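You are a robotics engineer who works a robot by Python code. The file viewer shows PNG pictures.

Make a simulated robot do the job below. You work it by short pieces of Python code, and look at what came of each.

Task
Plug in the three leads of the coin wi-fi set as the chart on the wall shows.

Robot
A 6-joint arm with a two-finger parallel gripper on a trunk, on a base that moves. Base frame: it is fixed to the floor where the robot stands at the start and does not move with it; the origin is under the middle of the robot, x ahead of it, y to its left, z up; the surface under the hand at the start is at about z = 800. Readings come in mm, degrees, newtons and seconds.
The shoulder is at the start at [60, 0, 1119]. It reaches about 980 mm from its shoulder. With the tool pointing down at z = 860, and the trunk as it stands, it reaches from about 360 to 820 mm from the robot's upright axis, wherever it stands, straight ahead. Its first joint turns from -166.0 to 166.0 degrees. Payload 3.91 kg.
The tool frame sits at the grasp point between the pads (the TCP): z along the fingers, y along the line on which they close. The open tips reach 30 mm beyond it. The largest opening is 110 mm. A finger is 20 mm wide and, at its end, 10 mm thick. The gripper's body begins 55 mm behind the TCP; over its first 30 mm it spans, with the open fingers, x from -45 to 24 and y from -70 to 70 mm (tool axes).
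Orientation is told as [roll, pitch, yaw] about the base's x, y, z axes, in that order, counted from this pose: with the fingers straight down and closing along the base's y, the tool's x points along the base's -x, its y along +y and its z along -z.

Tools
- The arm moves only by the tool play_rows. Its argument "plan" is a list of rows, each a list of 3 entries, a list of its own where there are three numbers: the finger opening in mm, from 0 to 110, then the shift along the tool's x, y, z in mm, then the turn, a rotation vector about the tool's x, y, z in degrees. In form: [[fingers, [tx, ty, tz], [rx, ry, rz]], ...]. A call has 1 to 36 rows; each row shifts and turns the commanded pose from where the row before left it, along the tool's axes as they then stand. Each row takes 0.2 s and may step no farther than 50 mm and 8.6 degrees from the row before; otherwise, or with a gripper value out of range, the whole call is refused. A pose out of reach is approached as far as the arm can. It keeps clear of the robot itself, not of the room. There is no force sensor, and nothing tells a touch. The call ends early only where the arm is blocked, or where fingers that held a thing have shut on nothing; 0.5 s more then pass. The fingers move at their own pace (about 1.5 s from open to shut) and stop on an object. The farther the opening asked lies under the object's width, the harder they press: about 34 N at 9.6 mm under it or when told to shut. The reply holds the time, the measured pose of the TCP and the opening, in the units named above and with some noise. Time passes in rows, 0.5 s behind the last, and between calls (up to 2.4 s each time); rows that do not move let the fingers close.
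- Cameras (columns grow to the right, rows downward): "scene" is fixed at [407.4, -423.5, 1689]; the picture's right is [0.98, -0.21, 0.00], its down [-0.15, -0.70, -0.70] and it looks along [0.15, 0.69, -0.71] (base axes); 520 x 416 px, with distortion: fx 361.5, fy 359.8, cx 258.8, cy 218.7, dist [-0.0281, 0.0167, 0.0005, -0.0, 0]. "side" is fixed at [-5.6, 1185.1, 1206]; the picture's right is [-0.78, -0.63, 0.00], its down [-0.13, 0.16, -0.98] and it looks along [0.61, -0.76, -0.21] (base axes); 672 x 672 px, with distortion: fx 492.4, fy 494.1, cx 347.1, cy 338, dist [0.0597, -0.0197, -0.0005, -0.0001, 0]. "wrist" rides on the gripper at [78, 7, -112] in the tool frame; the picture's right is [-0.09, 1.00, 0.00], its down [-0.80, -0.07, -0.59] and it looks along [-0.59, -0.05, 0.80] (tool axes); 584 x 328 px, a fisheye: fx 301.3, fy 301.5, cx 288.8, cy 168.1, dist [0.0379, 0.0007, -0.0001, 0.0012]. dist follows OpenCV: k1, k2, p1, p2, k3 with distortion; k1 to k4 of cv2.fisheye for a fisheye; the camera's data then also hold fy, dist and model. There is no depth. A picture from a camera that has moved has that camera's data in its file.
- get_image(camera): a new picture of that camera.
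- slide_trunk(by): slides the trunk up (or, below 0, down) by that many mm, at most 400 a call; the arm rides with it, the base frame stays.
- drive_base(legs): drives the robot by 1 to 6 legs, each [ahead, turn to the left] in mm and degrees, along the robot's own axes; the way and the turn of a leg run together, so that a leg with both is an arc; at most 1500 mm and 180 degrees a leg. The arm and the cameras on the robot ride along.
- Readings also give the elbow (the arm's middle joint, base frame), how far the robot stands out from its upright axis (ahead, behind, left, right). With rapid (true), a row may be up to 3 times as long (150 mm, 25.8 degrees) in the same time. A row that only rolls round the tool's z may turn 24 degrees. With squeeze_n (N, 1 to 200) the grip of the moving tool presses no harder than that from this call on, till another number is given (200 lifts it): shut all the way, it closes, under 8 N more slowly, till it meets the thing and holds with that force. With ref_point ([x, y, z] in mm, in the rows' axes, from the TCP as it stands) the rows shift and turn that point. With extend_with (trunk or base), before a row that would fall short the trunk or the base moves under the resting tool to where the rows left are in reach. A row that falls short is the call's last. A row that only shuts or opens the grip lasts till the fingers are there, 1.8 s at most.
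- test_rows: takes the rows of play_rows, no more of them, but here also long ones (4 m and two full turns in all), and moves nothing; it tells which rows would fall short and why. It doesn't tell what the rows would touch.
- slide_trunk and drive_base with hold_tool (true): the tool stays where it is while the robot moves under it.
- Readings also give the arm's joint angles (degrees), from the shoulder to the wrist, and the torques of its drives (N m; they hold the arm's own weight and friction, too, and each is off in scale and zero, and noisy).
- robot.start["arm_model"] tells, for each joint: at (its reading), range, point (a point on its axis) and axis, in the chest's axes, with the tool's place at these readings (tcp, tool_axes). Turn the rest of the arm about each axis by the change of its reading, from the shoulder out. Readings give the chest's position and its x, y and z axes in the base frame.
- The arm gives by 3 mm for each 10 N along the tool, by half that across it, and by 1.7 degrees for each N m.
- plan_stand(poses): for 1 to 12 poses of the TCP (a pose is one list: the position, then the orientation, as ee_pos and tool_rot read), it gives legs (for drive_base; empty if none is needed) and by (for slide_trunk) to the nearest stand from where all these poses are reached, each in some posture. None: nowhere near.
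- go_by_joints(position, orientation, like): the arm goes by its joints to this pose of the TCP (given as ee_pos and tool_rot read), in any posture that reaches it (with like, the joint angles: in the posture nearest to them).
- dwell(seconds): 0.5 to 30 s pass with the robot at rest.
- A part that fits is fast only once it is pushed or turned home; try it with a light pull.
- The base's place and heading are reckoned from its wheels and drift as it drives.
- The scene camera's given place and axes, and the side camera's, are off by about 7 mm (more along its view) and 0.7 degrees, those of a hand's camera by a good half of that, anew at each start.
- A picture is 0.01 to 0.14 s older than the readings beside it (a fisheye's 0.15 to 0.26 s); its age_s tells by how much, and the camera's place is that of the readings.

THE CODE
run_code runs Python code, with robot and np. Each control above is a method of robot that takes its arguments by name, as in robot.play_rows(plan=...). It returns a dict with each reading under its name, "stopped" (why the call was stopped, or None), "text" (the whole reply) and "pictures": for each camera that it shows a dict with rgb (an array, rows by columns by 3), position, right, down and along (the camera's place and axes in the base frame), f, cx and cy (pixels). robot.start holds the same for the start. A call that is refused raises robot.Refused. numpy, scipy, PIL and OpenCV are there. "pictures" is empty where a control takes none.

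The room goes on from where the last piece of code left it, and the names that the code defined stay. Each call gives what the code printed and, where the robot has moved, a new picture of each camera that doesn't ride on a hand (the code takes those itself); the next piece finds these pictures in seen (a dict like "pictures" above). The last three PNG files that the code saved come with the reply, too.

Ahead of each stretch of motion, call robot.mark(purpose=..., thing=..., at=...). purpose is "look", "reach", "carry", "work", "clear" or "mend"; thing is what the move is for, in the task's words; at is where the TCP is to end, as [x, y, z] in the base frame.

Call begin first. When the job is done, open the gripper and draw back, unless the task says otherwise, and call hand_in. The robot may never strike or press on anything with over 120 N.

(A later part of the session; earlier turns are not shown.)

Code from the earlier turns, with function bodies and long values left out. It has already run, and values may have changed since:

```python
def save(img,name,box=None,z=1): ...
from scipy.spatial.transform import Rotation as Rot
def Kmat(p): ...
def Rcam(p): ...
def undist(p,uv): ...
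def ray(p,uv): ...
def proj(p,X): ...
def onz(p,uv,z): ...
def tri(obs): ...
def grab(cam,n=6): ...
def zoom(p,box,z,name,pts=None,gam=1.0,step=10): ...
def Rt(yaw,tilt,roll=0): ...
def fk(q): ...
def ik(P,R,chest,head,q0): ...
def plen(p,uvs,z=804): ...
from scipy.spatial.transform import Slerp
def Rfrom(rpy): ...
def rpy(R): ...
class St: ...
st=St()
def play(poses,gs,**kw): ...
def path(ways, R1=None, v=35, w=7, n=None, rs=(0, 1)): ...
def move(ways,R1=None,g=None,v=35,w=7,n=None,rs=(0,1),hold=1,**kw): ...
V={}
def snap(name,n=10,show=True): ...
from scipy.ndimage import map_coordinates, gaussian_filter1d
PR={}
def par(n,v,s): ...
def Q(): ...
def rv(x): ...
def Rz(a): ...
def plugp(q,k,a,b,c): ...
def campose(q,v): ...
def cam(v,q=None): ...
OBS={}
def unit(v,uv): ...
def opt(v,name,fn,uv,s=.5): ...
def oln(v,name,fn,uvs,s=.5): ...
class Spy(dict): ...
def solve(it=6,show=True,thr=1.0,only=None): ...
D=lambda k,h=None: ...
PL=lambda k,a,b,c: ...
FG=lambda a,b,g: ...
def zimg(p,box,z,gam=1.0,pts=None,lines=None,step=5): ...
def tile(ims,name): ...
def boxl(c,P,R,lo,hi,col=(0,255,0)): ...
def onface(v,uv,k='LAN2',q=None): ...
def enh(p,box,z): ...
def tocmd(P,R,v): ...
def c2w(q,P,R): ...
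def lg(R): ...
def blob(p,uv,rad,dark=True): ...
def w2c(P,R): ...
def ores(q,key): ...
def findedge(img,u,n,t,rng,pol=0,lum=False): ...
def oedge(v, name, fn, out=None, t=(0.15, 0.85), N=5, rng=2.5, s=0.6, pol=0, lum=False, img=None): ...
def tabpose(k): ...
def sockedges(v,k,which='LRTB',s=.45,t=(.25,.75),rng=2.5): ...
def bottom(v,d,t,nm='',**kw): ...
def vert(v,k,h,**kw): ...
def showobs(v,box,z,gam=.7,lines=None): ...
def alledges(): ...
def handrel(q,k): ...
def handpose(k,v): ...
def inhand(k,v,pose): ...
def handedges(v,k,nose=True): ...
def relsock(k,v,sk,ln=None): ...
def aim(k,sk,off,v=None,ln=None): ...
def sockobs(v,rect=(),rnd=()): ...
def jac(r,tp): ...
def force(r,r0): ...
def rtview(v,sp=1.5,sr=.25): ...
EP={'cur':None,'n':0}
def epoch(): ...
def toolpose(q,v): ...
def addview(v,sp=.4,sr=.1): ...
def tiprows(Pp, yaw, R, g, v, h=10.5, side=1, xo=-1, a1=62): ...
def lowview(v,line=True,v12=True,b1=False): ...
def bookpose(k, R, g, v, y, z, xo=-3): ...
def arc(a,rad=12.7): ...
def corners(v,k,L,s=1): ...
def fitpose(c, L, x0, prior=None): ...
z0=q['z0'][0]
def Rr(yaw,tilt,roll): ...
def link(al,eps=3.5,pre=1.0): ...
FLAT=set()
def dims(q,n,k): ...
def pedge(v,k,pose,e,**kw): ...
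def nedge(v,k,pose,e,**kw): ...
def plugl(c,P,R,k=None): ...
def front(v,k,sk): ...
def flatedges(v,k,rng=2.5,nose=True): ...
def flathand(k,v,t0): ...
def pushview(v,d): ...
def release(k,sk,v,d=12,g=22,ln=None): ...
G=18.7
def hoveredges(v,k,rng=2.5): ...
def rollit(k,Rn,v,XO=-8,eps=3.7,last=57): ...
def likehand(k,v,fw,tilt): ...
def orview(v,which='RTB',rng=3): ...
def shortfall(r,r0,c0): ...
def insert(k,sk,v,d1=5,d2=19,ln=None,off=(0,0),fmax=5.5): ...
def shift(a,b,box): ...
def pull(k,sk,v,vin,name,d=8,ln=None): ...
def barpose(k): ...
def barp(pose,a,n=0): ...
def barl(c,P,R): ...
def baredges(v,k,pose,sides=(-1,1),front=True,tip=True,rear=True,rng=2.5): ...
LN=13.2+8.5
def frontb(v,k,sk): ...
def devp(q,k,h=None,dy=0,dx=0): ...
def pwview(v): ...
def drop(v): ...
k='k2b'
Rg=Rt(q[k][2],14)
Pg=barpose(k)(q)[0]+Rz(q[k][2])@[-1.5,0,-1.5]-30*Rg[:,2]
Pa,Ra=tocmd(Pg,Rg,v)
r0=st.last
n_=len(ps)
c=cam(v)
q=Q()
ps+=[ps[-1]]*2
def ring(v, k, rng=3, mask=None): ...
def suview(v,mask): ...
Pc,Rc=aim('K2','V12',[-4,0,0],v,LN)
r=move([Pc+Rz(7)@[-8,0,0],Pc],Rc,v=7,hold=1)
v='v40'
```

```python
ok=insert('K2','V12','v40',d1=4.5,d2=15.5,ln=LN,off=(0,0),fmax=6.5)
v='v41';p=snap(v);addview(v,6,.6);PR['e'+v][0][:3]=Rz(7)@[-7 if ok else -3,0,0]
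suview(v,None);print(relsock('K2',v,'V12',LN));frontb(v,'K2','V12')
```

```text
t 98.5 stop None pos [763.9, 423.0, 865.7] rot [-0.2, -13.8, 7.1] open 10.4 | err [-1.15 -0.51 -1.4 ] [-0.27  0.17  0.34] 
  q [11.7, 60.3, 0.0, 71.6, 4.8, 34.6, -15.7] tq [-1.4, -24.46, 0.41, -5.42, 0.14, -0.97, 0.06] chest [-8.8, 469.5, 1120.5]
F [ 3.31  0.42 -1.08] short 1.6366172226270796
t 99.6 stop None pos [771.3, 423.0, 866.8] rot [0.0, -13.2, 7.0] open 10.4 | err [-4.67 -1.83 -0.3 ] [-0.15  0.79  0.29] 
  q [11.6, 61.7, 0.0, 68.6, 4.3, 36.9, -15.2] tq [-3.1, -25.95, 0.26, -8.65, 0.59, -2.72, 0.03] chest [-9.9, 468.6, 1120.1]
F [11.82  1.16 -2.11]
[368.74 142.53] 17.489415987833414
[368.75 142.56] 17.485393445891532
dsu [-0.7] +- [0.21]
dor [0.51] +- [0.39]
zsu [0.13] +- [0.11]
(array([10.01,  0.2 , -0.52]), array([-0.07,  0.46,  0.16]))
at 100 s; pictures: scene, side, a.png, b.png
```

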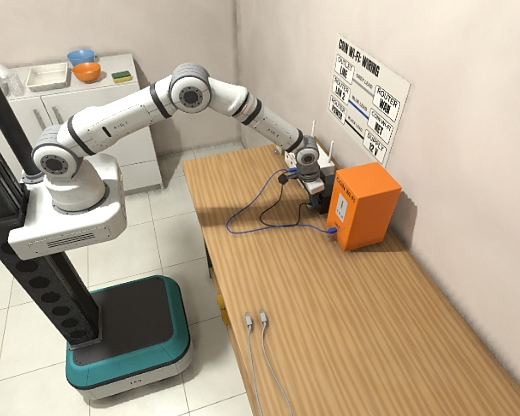

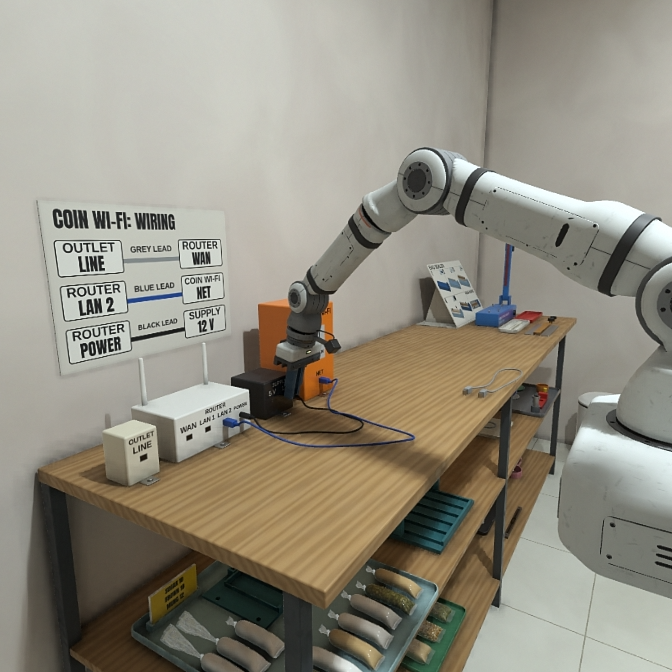

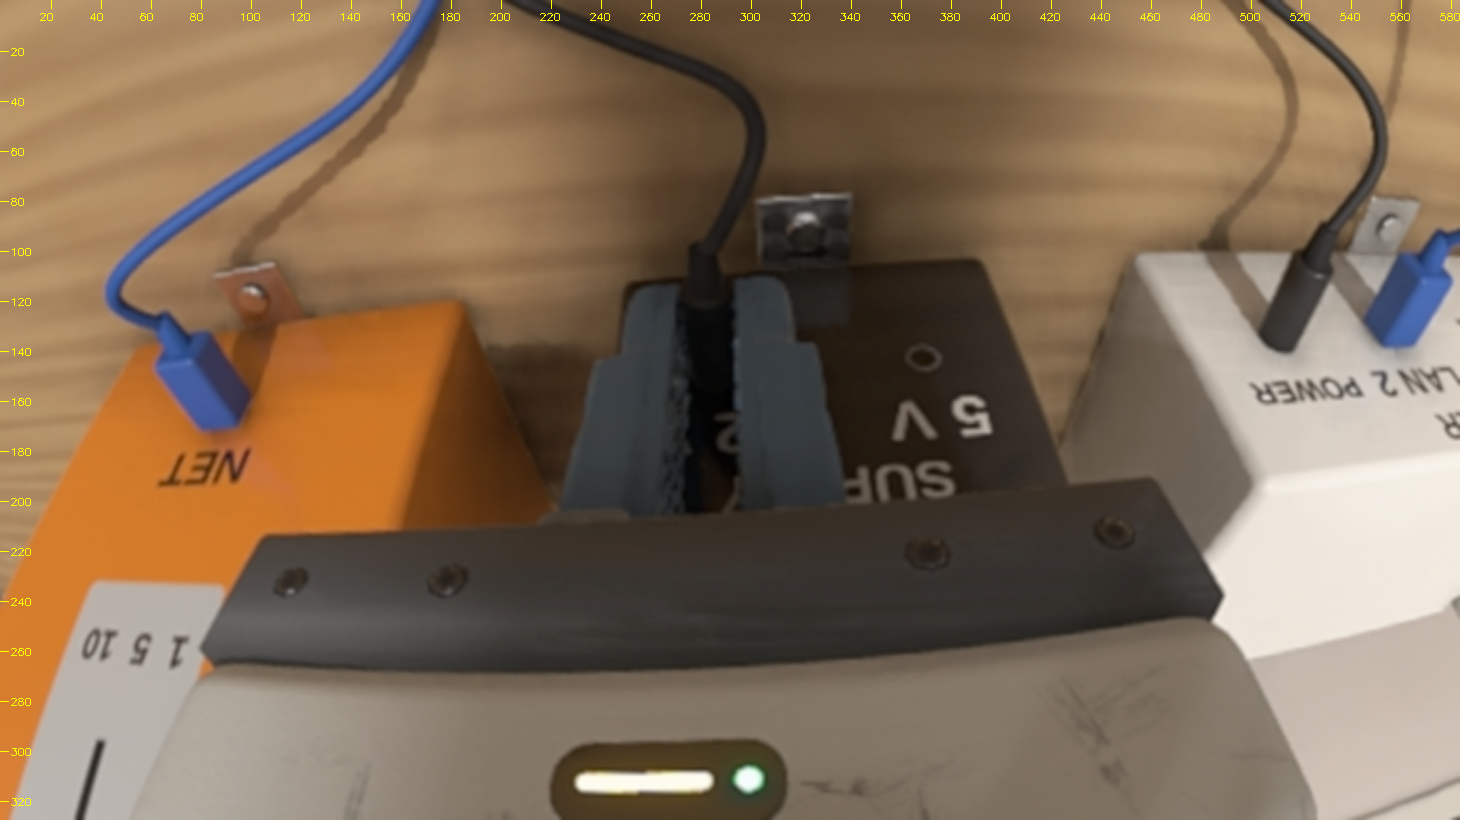

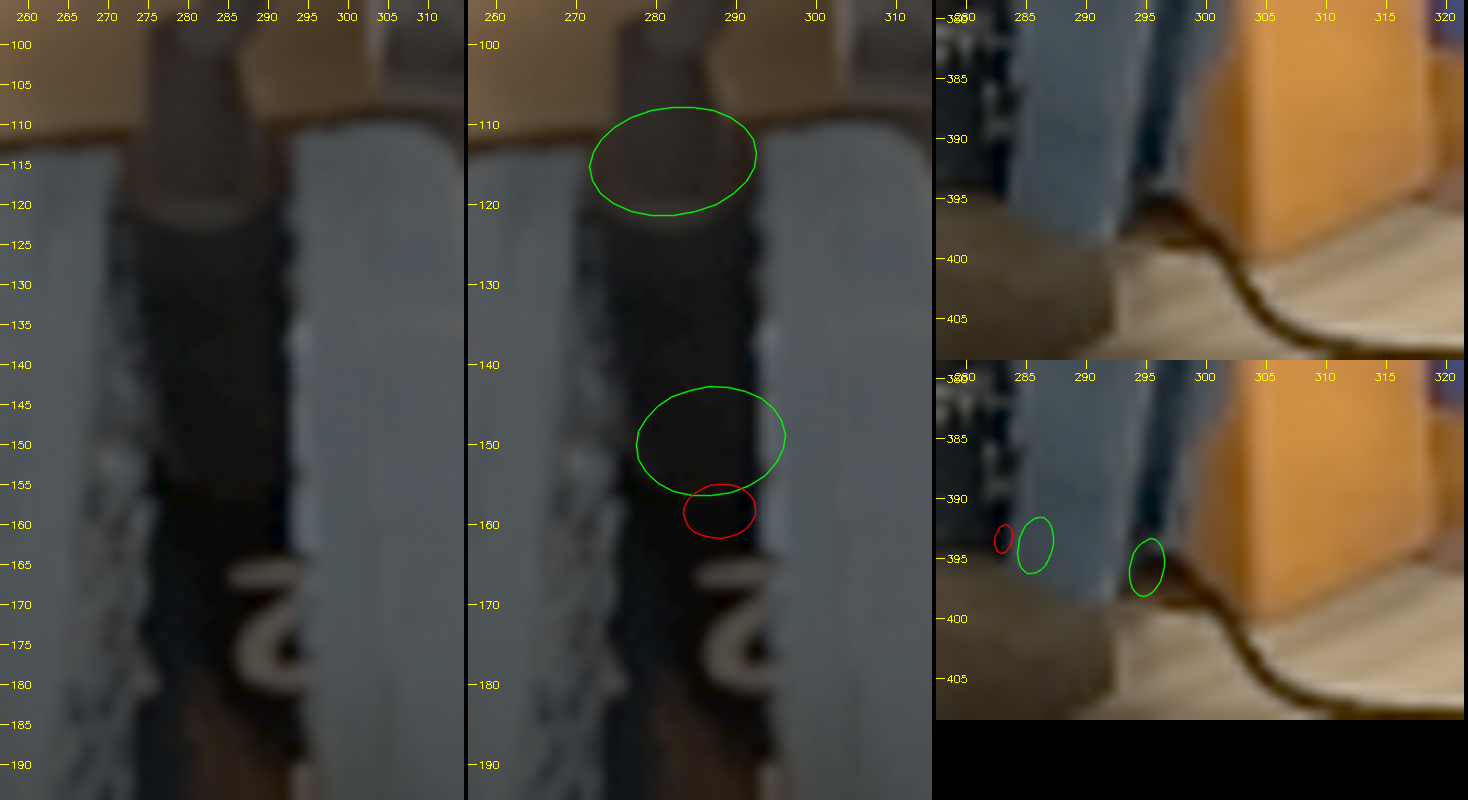

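```python
pull('K2','V12','v40','v41','v42',d=6.3,ln=LN);print(shift(V['v41'],V['v42'],(345,130,405,185)))
q=Q()
for k in('g1','g2'):
  for tl in (22,):
    Rn=Rr(q[k][2],tl,-16);Pa,Ra=bookpose(k,Rn,G,'v29',-3.5,22,-8);print(k,Pa,ik(Pa,Ra,np.array([-8.5,469.5,1119]),6.67,np.array([54,60,0,77,13,53,-145.])))
```

```text
t 100.5 stop None pos [770.2, 423.8, 866.6] rot [0.1, -14.3, 6.6] open 10.4 | err [ 3.32  0.06 -0.46] [ 0.08 -0.29 -0.09] 
  q [11.7, 60.8, 0.0, 70.6, 5.3, 34.6, -15.7] tq [0.6, -22.83, 0.65, -3.23, -0.27, 0.92, 0.09] chest [-7.6, 472.1, 1118.8]
F [-4.85 -0.73  0.29]
label shift px (array([0.1 , 0.31], dtype=float32), 0.988) plug shift (array([-0.04, -0.27], dtype=float32), 0.987)
(array([ 0.06, -0.31], dtype=float32), 0.995)
g1 [503.    40.76 849.99] (array([  58.71,   61.53,    0.  ,   75.29,   31.21,   56.4 , -166.14]), np.float64(6.111004968919235e-11))
g2 [463.92  38.9  849.99] (array([  61.59,   59.17,    0.  ,   80.79,   31.01,   54.95, -170.61]), np.float64(2.3964375359143114e-10))
at 101 s; pictures: scene, side, b.png
```

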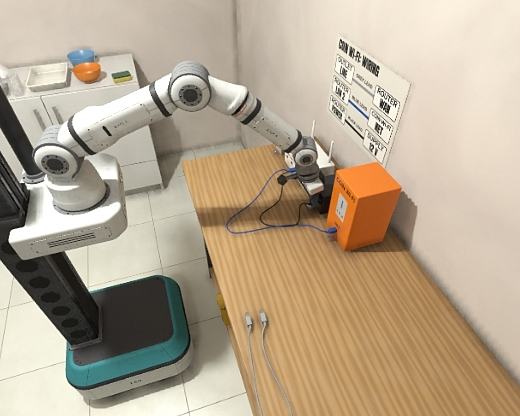

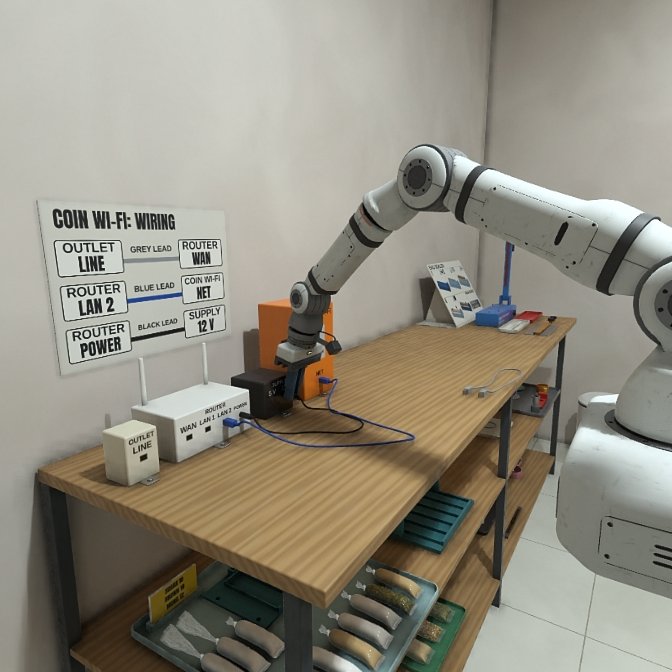

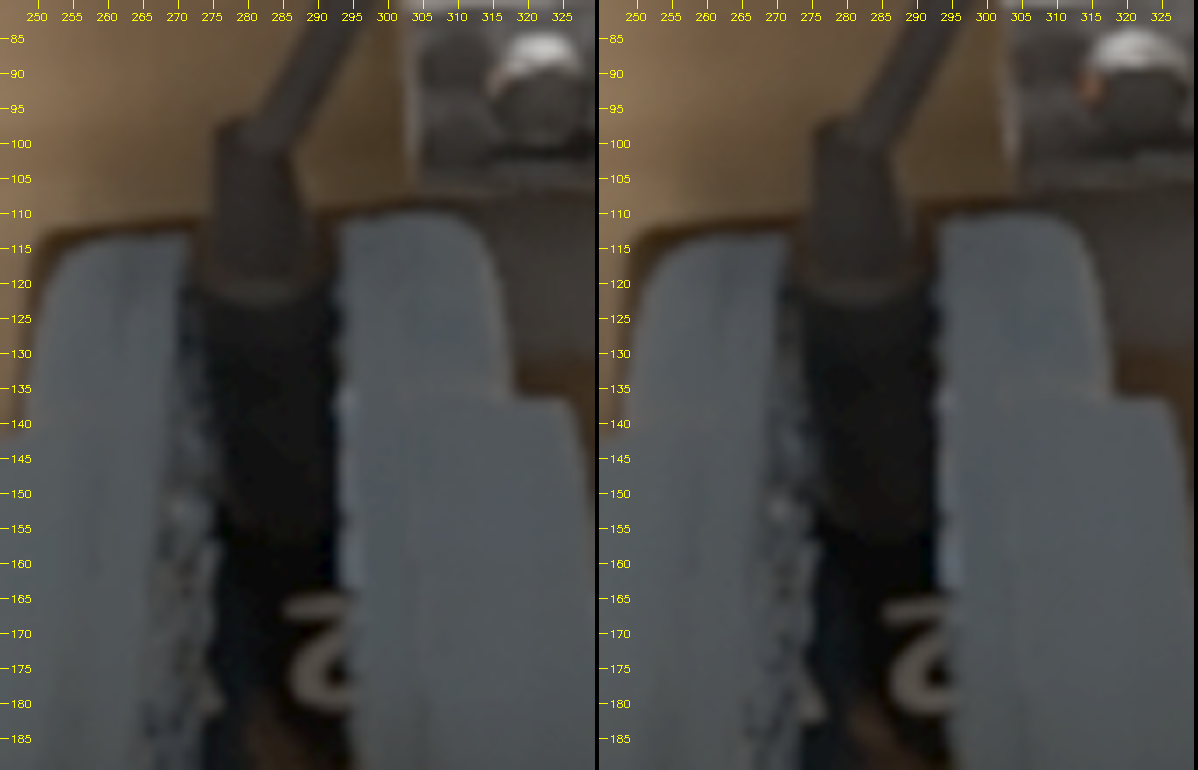

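```python
def rows_of(poses,g):
    rows=[];P,R=st.P.copy(),st.R.copy()
    for (p,Rn) in poses:
        rows.append([float(g),(R.T@(p-P)).tolist(),Rot.from_matrix(R.T@Rn).as_rotvec(degrees=True).tolist()]);P,R=np.array(p,float),Rn
    return rows
k='g1';q=Q();Rn=Rr(q[k][2],22.5,-16);Pa,Ra=bookpose(k,Rn,G,'v29',-3.5,24,-8)
ps=path([st.P+Rz(7)@[-45,0,110],Pa+[50,80,110],Pa],Ra,v=36,w=7,rs=(.15,.92))
print(len(ps));print(robot.test_rows(plan=rows_of(ps+[bookpose(k,Rn,G,'v29',*link(57),-8),bookpose(k,Rr(q[k][2]+2,22.5,-16),G,'v29',*link(57),-8)],G))['text'])
```

```text
21
every row is in reach
at 101 s; pictures: scene, side
```

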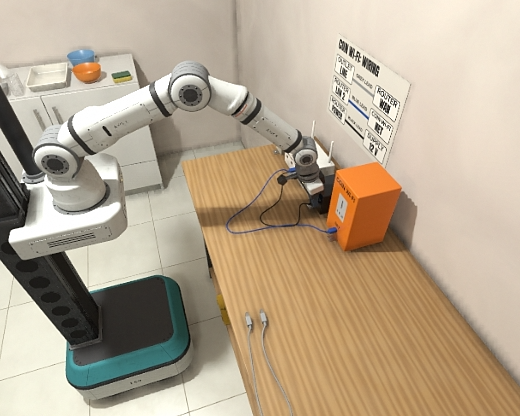

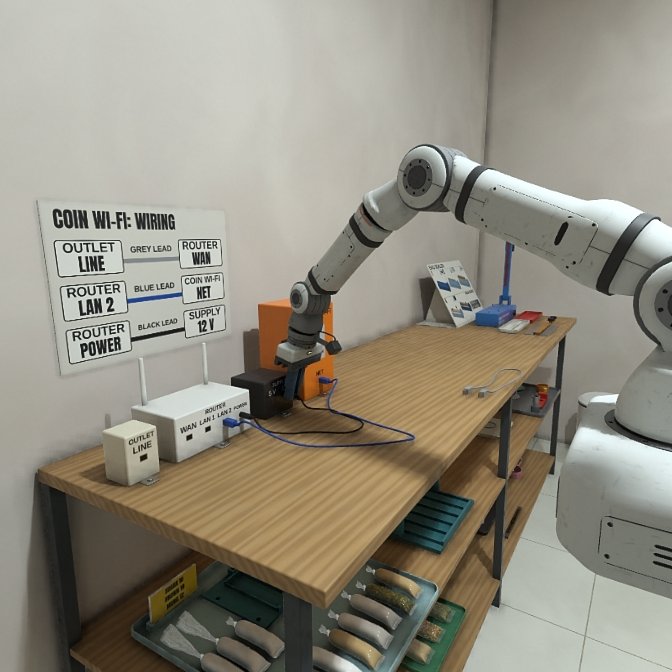

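```python
release('K2','V12','v40',d=9.2,g=G,ln=LN)
robot.mark(purpose="reach",thing="grey lead's first plug",at=Pa.tolist())
ps=path([st.P+Rz(7)@[-45,0,110],Pa+[50,80,110],Pa],Ra,v=34,w=6.5,rs=(.15,.92));ps+=[ps[-1]]*2
r=play(ps,[G]*len(ps))
epoch();v='v43';p=snap(v);addview(v)
q=Q();c=cam(v);tile([zimg(c,(245,55,385,160),5,.8),zimg(c,(245,55,385,160),5,.8,lines=plugl(c,*tabpose('g1')(q))+plugl(c,*tabpose('g2')(q)))],'b.png')
tile([zimg(p['side'],(205,365,355,445),8,.8)],'c.png')
```

```text
t 101.4 stop None pos [770.5, 423.7, 866.2] rot [0.2, -13.9, 6.5] open 18.9 | err [ 0.74 -0.39 -0.86] [ 0.13  0.12 -0.16] 
  q [11.7, 61.2, 0.0, 69.7, 5.3, 35.6, -15.6] tq [-0.54, -23.9, 0.69, -4.67, 0.07, -0.13, 0.06] chest [-8.1, 470.4, 1119.1]
t 106.5 stop None pos [503.8, 39.9, 851.8] rot [-17.4, -21.7, 97.0] open 18.9 | err [ 0.8  -0.59 -0.17] [ 0.13 -0.08  0.06] 
  q [58.8, 61.8, 0.0, 74.6, 31.2, 57.3, -166.1] tq [-0.76, -23.54, 0.39, -4.02, 0.44, 0.17, 0.05] chest [-8.2, 470.3, 1119.1]
at 107 s; pictures: scene, side, a.png, b.png, c.png
```

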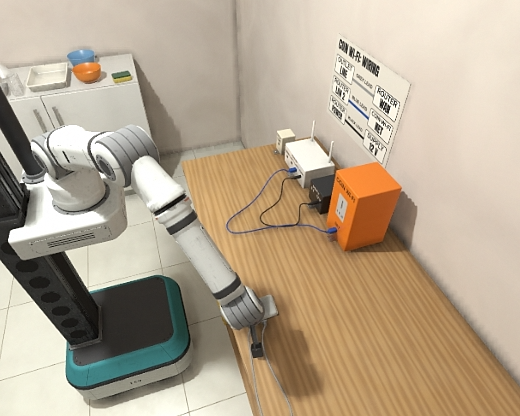

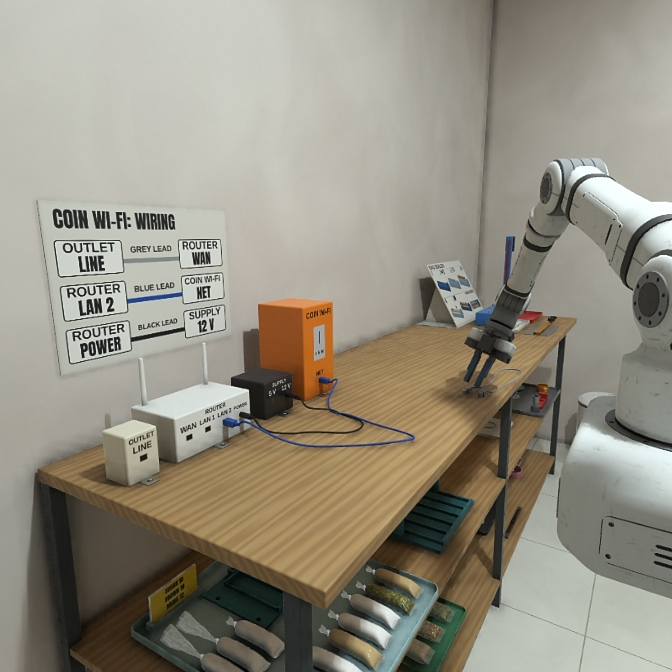

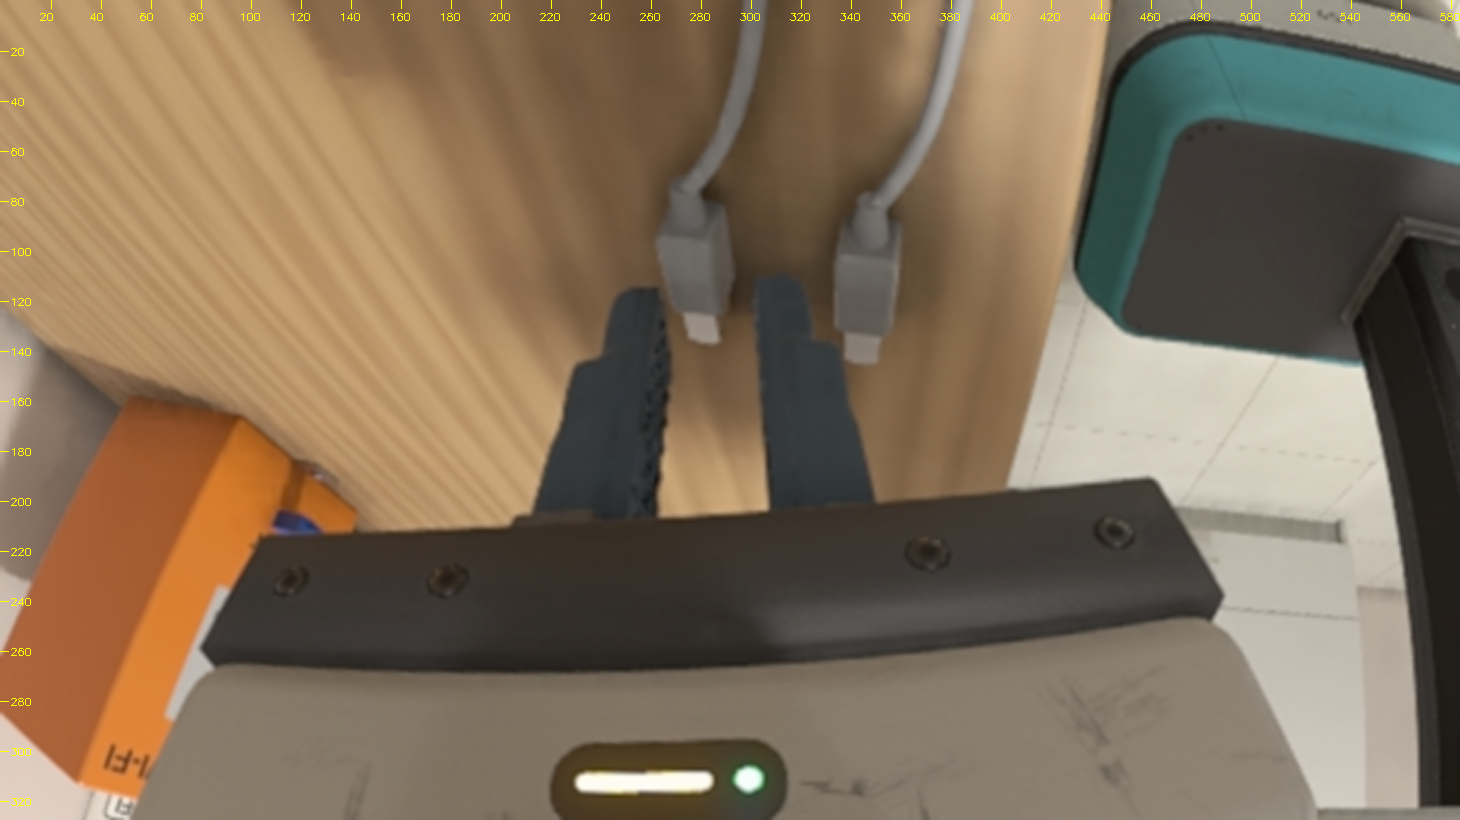

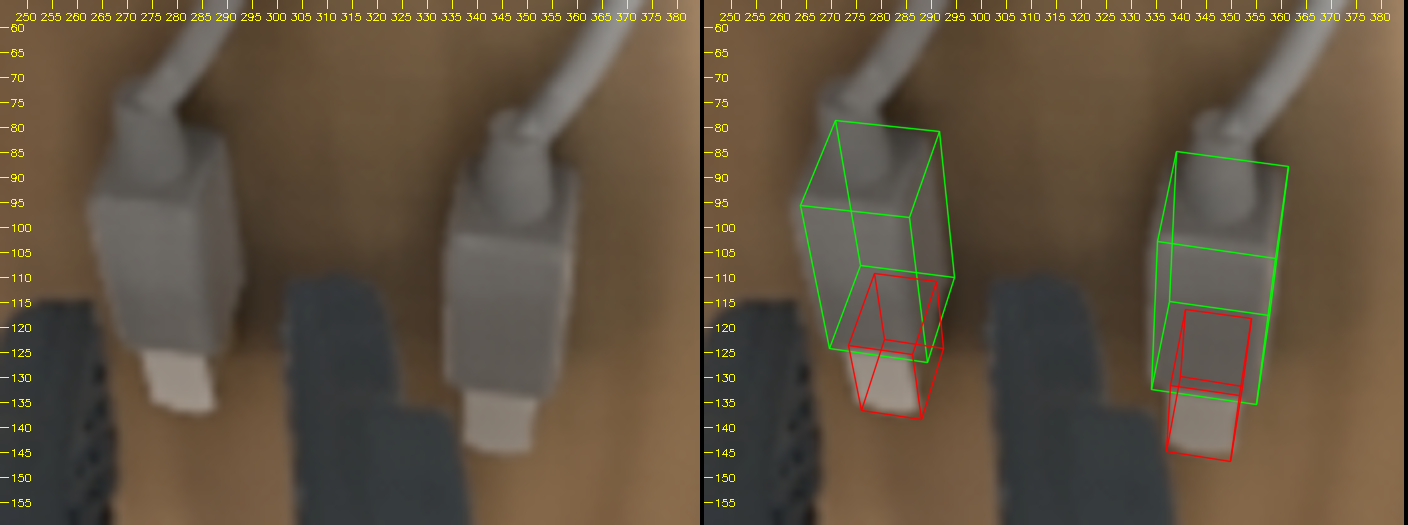

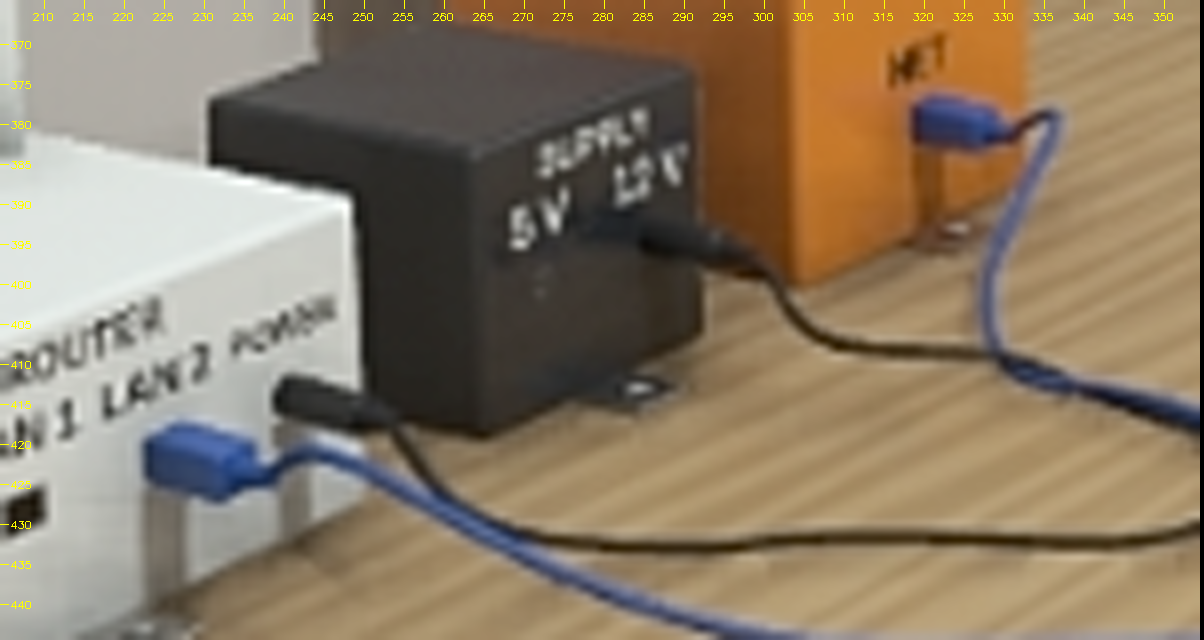

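```python
for i in range(2):
    hoveredges(v,'g1');tp=tabpose('g2')
    for e in[(1,0,1),(0,-1,1),(0,1,1)]: pedge(v,'g2',tp,e,N=4)
    solve(it=1+i,show=i,only=[EP['cur'],'e'+v,'g1','g2'],thr=3)
r0=st.last;Rn=Rr(Q()[k][2],22.5,-16);r=rollit(k,Rn,v);print(force(r,r0))
p=snap('v44',show=False);addview('v44',2,.3)
tile([zimg(p,(235,75,330,175),7,.7),zimg(V['v23'],(235,75,330,175),7,.6)],'b.png')
```

```text
g1 [518.14  51.86  92.13] +- [0.89 0.9  0.58]
g2 [478.46  50.01  91.55] +- [0.91 0.92 1.08]
ep9 [-0.3   0.8  -0.71  0.   -0.   -0.01] +- [0.88 1.01 0.55 0.06 0.06 0.15]
ev43 [-0.02  0.06 -0.23  0.01 -0.01 -0.01] +- [0.39 0.39 0.37 0.1  0.1  0.1 ]
t 108.6 stop None pos [518.4, 40.2, 839.1] rot [-17.2, -21.6, 98.5] open 19.0 | err [ 1.93  0.26 -0.02] [ 0.03  0.05 -0.04] 
  q [57.8, 64.5, 0.0, 70.8, 30.7, 58.5, -165.8] tq [-0.91, -22.98, 0.12, -3.81, 0.34, 0.21, 0.04] chest [-8.2, 470.4, 1119.1]
[-0.08  0.35 -0.67]
at 109 s; pictures: scene, side, b.png
```

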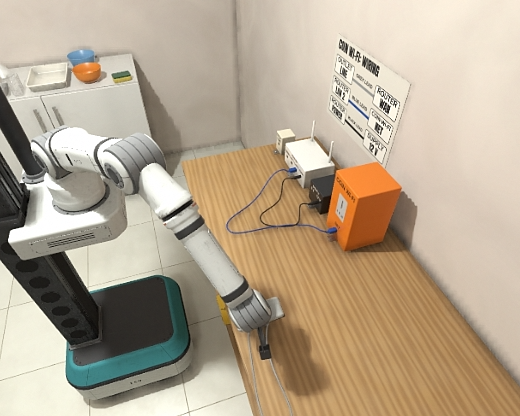

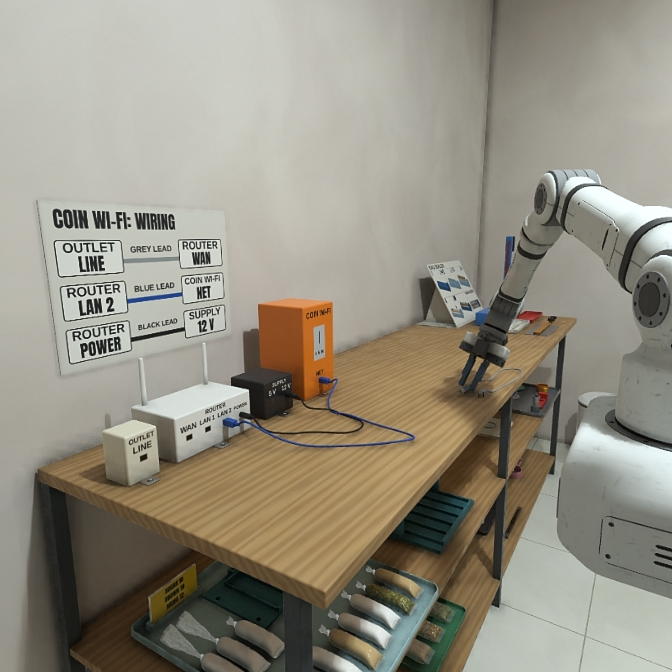

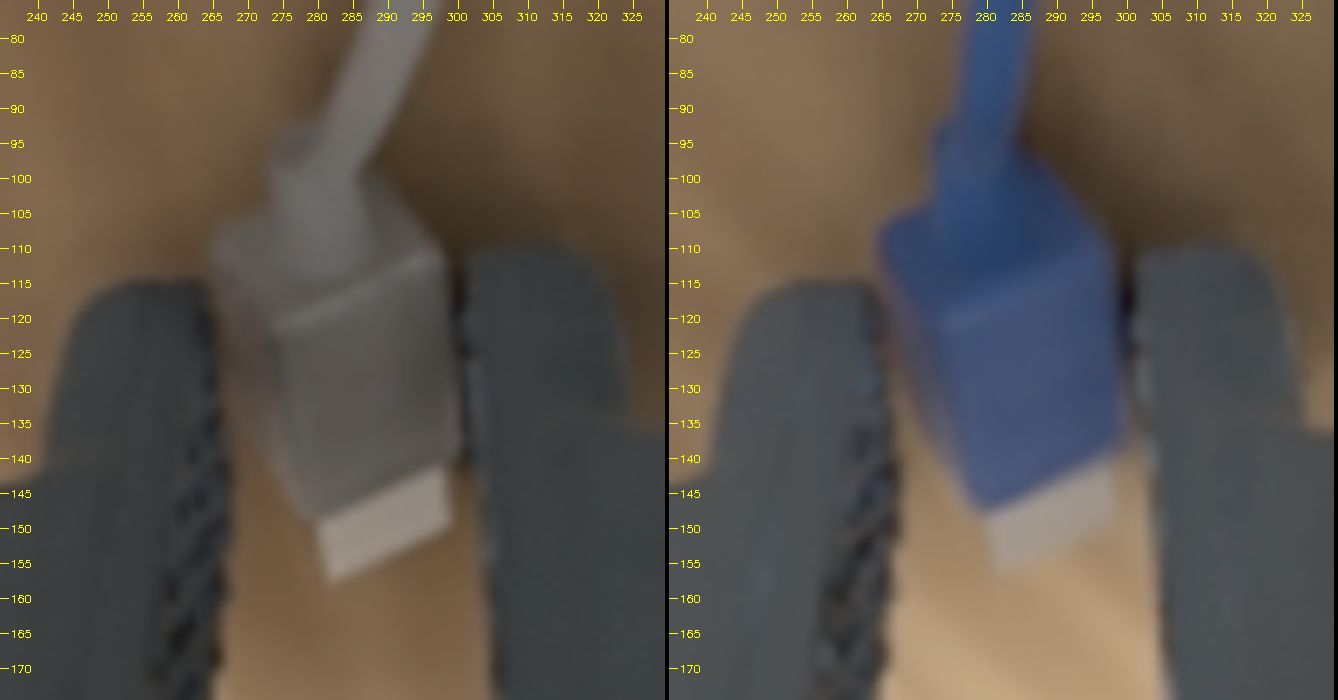

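```python
r=play([(st.P,st.R)],[0],squeeze_n=5);print(force(r,r0))
p=snap('v45',show=False);addview('v45',.5,.15)
tile([zimg(p,(245,75,325,175),7,.7),zimg(V['v24'],(245,75,325,175),7,.6)],'b.png')
likehand('G1','v45',.5,22.9)
Pc,Rc=aim('G1','LINE',[-25,0,3],'v33')
print(ik(*aim('G1','LINE',[19,0,0],'v33'),np.array([-8.5,469.5,1119]),6.67,np.array([-20,60,0,70,-8,30,26.])))
```

```text
t 110.2 stop None pos [518.9, 40.1, 839.0] rot [-17.3, -21.6, 98.6] open 16.9 | err [ 2.43  0.16 -0.12] [ 0.04 -0.04  0.02] 
  q [57.8, 64.6, 0.0, 70.6, 30.7, 58.5, -165.8] tq [-0.66, -23.72, 0.62, -4.23, 0.4, 0.19, -0.02] chest [-8.2, 470.4, 1119.1]
[-0.24 -0.16  0.35]
hB2 [ 2.27  0.09 30.65 22.54 -0.04] +- [0.35 0.2  0.61 0.5  0.29]
hG1 [ 1.16  0.29 31.62 24.95  0.08] +- [0.34 0.17 0.61 0.61 0.2 ]
(array([-20.94,  61.03,   0.  ,  71.92, -20.84,  24.87,  37.96]), np.float64(1.0184284173589196e-10))
at 110 s; pictures: scene, side, b.png
```

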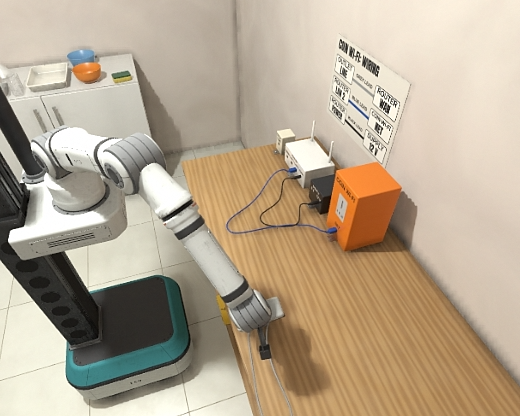

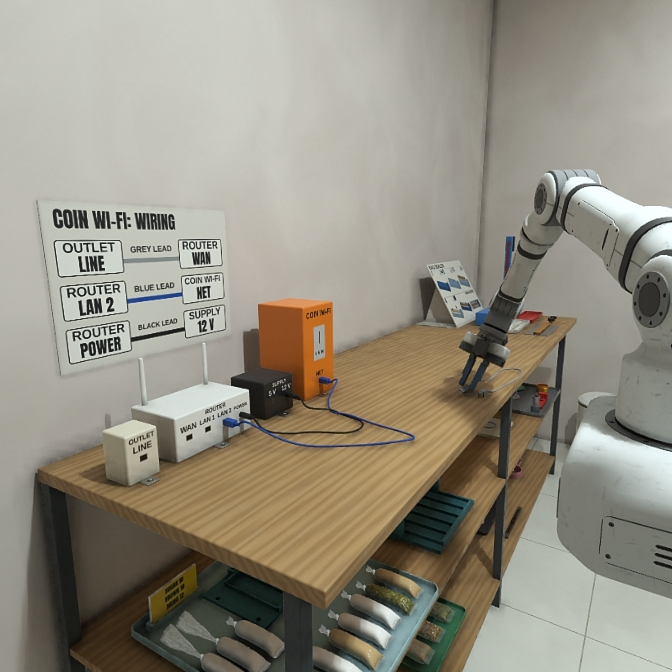

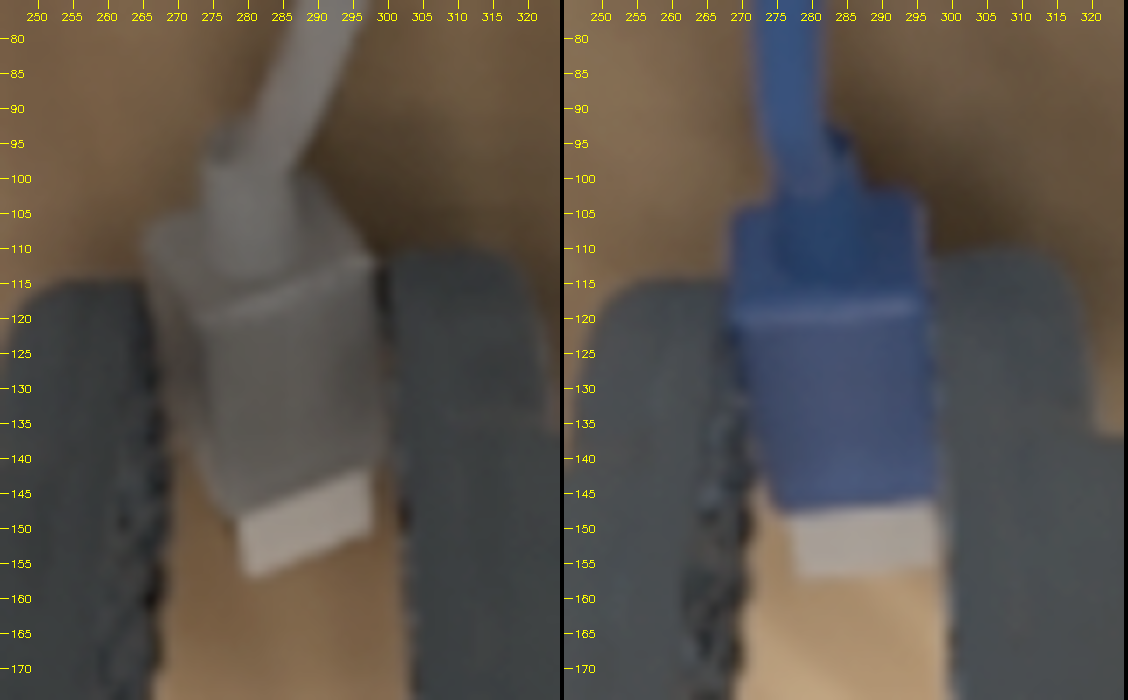

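```python
drop('v45');PR.pop('hG1');solve(it=1,only=['hB2','hB1','nose','plug','he'],thr=3.5)
L=[((-12.2,-5.8,6.6),(265,106.8)),((-12.2,5.8,6.6),(272.6,120.3)),((-12.2,5.8,-6.6),(298,111.3)),((12.2,5.8,6.6),(277,149)),((12.2,5.8,-6.6),(299,141)),((25,3.8,5.6),(280,157.5)),((25,3.8,-5.6),(298,150.3))]
q=Q();x,Rp,res=fitpose(cam('v45'),L,[524,52,809,92,0,55],lambda x:[2*(x[2]-z0-6*np.sin(np.radians(x[5]))-7*np.cos(np.radians(x[5]))),.5*x[4]]);print(x,res)
def seat(v,x,yaw,tilt=22.5,hz=.6,xo=-8,sq=4):
    R1=Rt(yaw,tilt);C1=np.r_[x[:2],Q()['z0'][0]+hz]+Rz(yaw)@[xo,-3,0]
    Pc,Rc=tocmd(C1-R1@[9.6,0,30],R1,v)
    ps=[];sl=Slerp([0,1],Rot.from_matrix([st.R,Rc]));c0_=st.P+st.R@[9.6,0,30];c1_=Pc+Rc@[9.6,0,30];print(c1_-c0_)
    for a,l,b in[(.2,.12,.03),(.5,.3,.1),(.8,.5,.25),(1,.7,.5),(1,.9,.8),(1,1,1),(1,1,1)]:
        Rk=sl(a).as_matrix();ps.append((c0_+(c1_-c0_)*[l,l,b]-Rk@[9.6,0,30],Rk))
    robot.mark(purpose="work",thing="seat the plug flat in the grip",at=Pc.tolist())
    return play(ps,[0]*len(ps),squeeze_n=sq)
P,R=toolpose(q,'v45');xo=(Rp.T@(P+R@[9.6,0,30]-x[:3]))[0];print(xo)
r=seat('v45',x,q['g1'][2],xo=xo);print(force(r,r0))
p=snap('v46',show=False);addview('v46',1.5,.25)
tile([zimg(p,(245,75,385,175),6,.7),zimg(V['v24'],(245,75,325,175),6,.6)],'b.png')
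```

```text
he [ 0.57  2.1  -3.88 -0.12  0.28  0.07] +- [0.28 0.23 0.44 0.05 0.07 0.07]
plug [24.83 12.48 13.92] +- [0.18 0.08 0.17]
nose [13.26  8.12 11.95] +- [0.22 0.13 0.25]
hB2 [ 2.16  0.11 30.88 22.69 -0.03] +- [0.35 0.2  0.61 0.49 0.29]
hB1 [ 1.15  0.03 30.82 22.9  -0.01] +- [0.29 0.17 0.55 0.54 0.2 ]
[524.9   51.87 809.54  91.57  -0.24  52.75] [ 0.03 -0.98  0.45  0.5  -0.97  0.61  0.92 -0.4   0.1  -0.68  0.34  0.16
 -0.84  0.68  0.12 -0.12]
-7.544728335202857
[ 3.17  0.13 -6.7 ]
t 111.7 stop None pos [529.4, 39.8, 833.3] rot [0.1, -22.2, 92.0] open 14.4 | err [ 1.12 -0.56 -0.33] [-0.3   0.09 -0.  ] 
  q [53.6, 69.9, 0.0, 57.9, 15.3, 69.9, -146.5] tq [-0.81, -24.3, 0.27, -3.88, 0.3, 0.14, 0.03] chest [-8.3, 470.5, 1119.1]
[-0.24 -0.09  0.67]
at 112 s; pictures: scene, side, b.png
```

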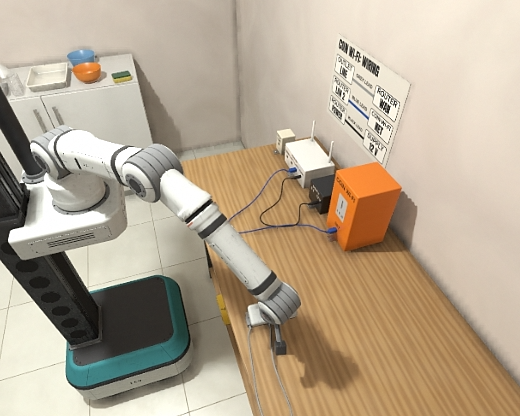

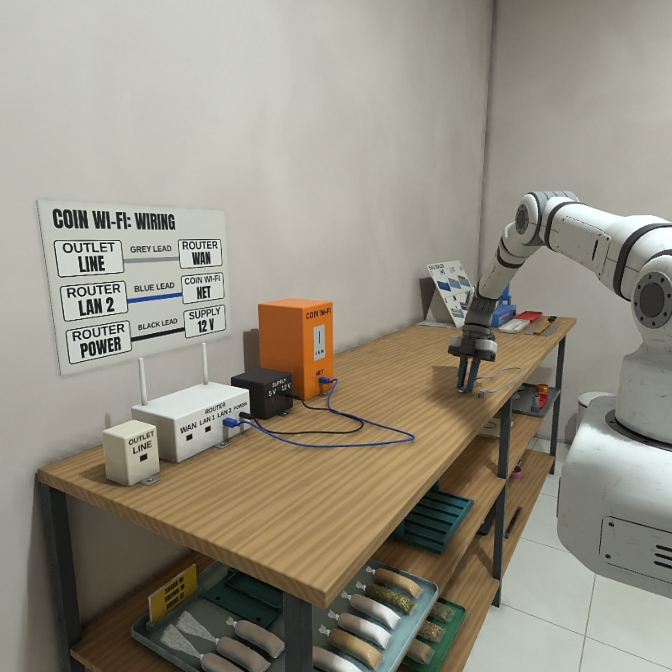

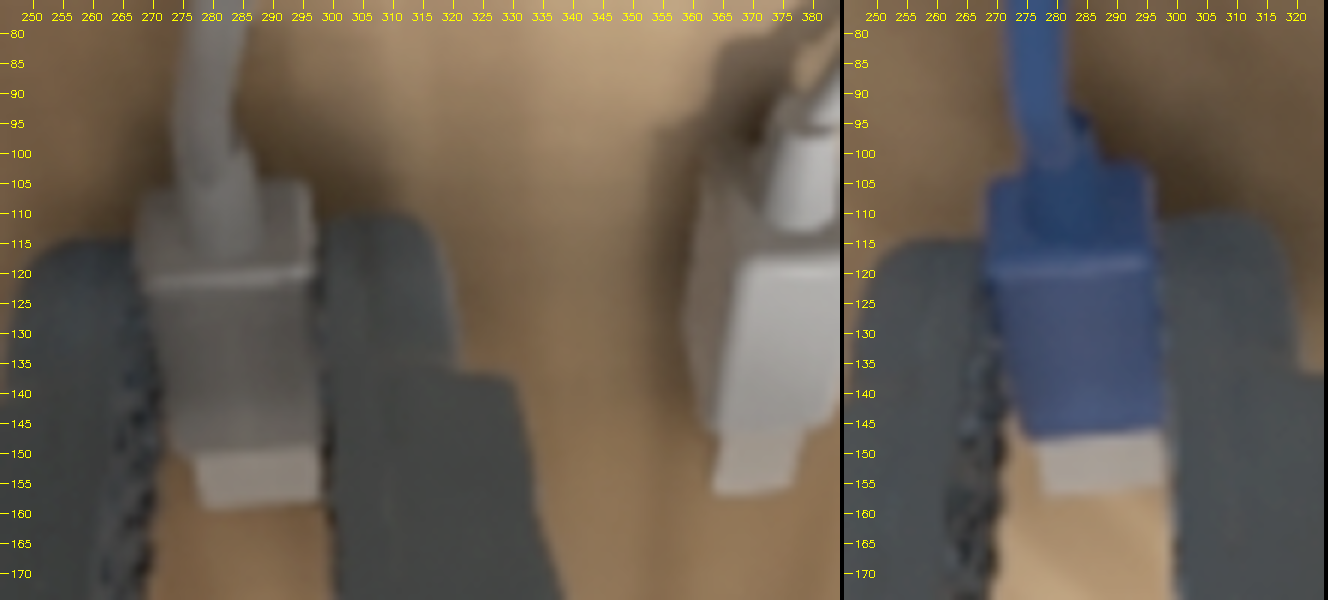

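```python
v='v46';PR['ev46'][2][:]=[.5,.5,.5,.12,.12,.12]
def likehand(k,v,fw,tilt,up=0):
    FLAT.add(k);q=Q();t,Rh=handrel(q,'B2');cor=np.array([9.6,0,30]);d=Rh.T@(t-cor)+[fw,0,up];t1=cor+Rt(0,tilt).T@d
    par('h'+k,[t1[0],t[1],t1[2],tilt,0],[3,.2,3,.8,.2])
    def f(q):
        t,Rh=handrel(q,k);return np.array([((Rh.T@(t-cor))[0]-d[0])/.6])/2.5
    OBS[(v,'grasp')]=('g',f,None,1/2.5,None)
    for i in range(2): flatedges(v,k);solve(it=1+i,show=i,only=['h'+k,'hB2'],thr=3)
likehand('G1',v,.5,22.9,1.8)
A,Ra=handpose('G1',v)(Q());print('height',A[2]-Q()['z0'][0],[(kk[1],ores(Q(),kk).round(1)) for kk in OBS if kk[0]==v])
Pc,Rc=aim('G1','LINE',[-25,0,3],'v33')
robot.mark(purpose="carry",thing="grey lead's plug to OUTLET LINE",at=aim('G1','LINE',[13,0,0],'v33')[0].tolist())
PS=path([st.P+[0,20,110],np.array([560,420,930.]),Pc+Rz(7)@[-90,-30,35],Pc],Rc,v=30,w=6,rs=(.35,.92));print(len(PS),[x[0].round() for x in PS[::4]])
ps=[(st.P+[0,0,.3],st.R),(st.P+[0,0,1],st.R)]+PS[:23]
r=play(ps,[0]*len(ps),squeeze_n=200)
p=snap('v47',show=False)
tile([zimg(p['scene'],(200,180,350,416),4,step=20),zimg(p['side'],(380,350,540,460),5,step=20)],'b.png')
```

```text
hB2 [ 2.18  0.13 30.83 22.68 -0.03] +- [0.35 0.2  0.61 0.51 0.29]
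hG1 [ 0.63  0.1  28.95 23.3  -0.01] +- [0.35 0.17 0.63 0.57 0.2 ]
height 5.0975019475636145 [('grasp', array([0.1])), (('G1', (1, 0, 1)), array([ 0.1, -0. , -0.1,  0. ])), (('G1', (-1, 0, -1)), array([-0.1, -0.2])), (('G1', 'n', (1, 0, 1)), array([-0.1,  0.1,  0.2,  0.1])), (('G1', 'n', (0, -1, 1)), array([-0.1,  0. ]))]
36 [array([528.,  41., 835.]), array([530.,  65., 869.]), array([538., 156., 902.]), array([550., 271., 915.]), array([564., 387., 918.]), array([581., 502., 914.]), array([603., 616., 906.]), array([636., 724., 891.]), array([672., 782., 875.])]
t 117.4 stop None pos [591.4, 558.4, 908.4] rot [0.1, -23.1, 42.8] open 13.6 | err [-0.05 -0.77 -2.11] [0.24 0.13 0.11] 
  q [3.5, 38.5, 0.0, 114.2, 58.4, 17.2, -94.6] tq [-0.68, -17.98, 0.57, -2.95, 0.22, -0.05, 0.07] chest [-8.1, 470.7, 1119.1]
at 117 s; pictures: scene, side, b.png
```

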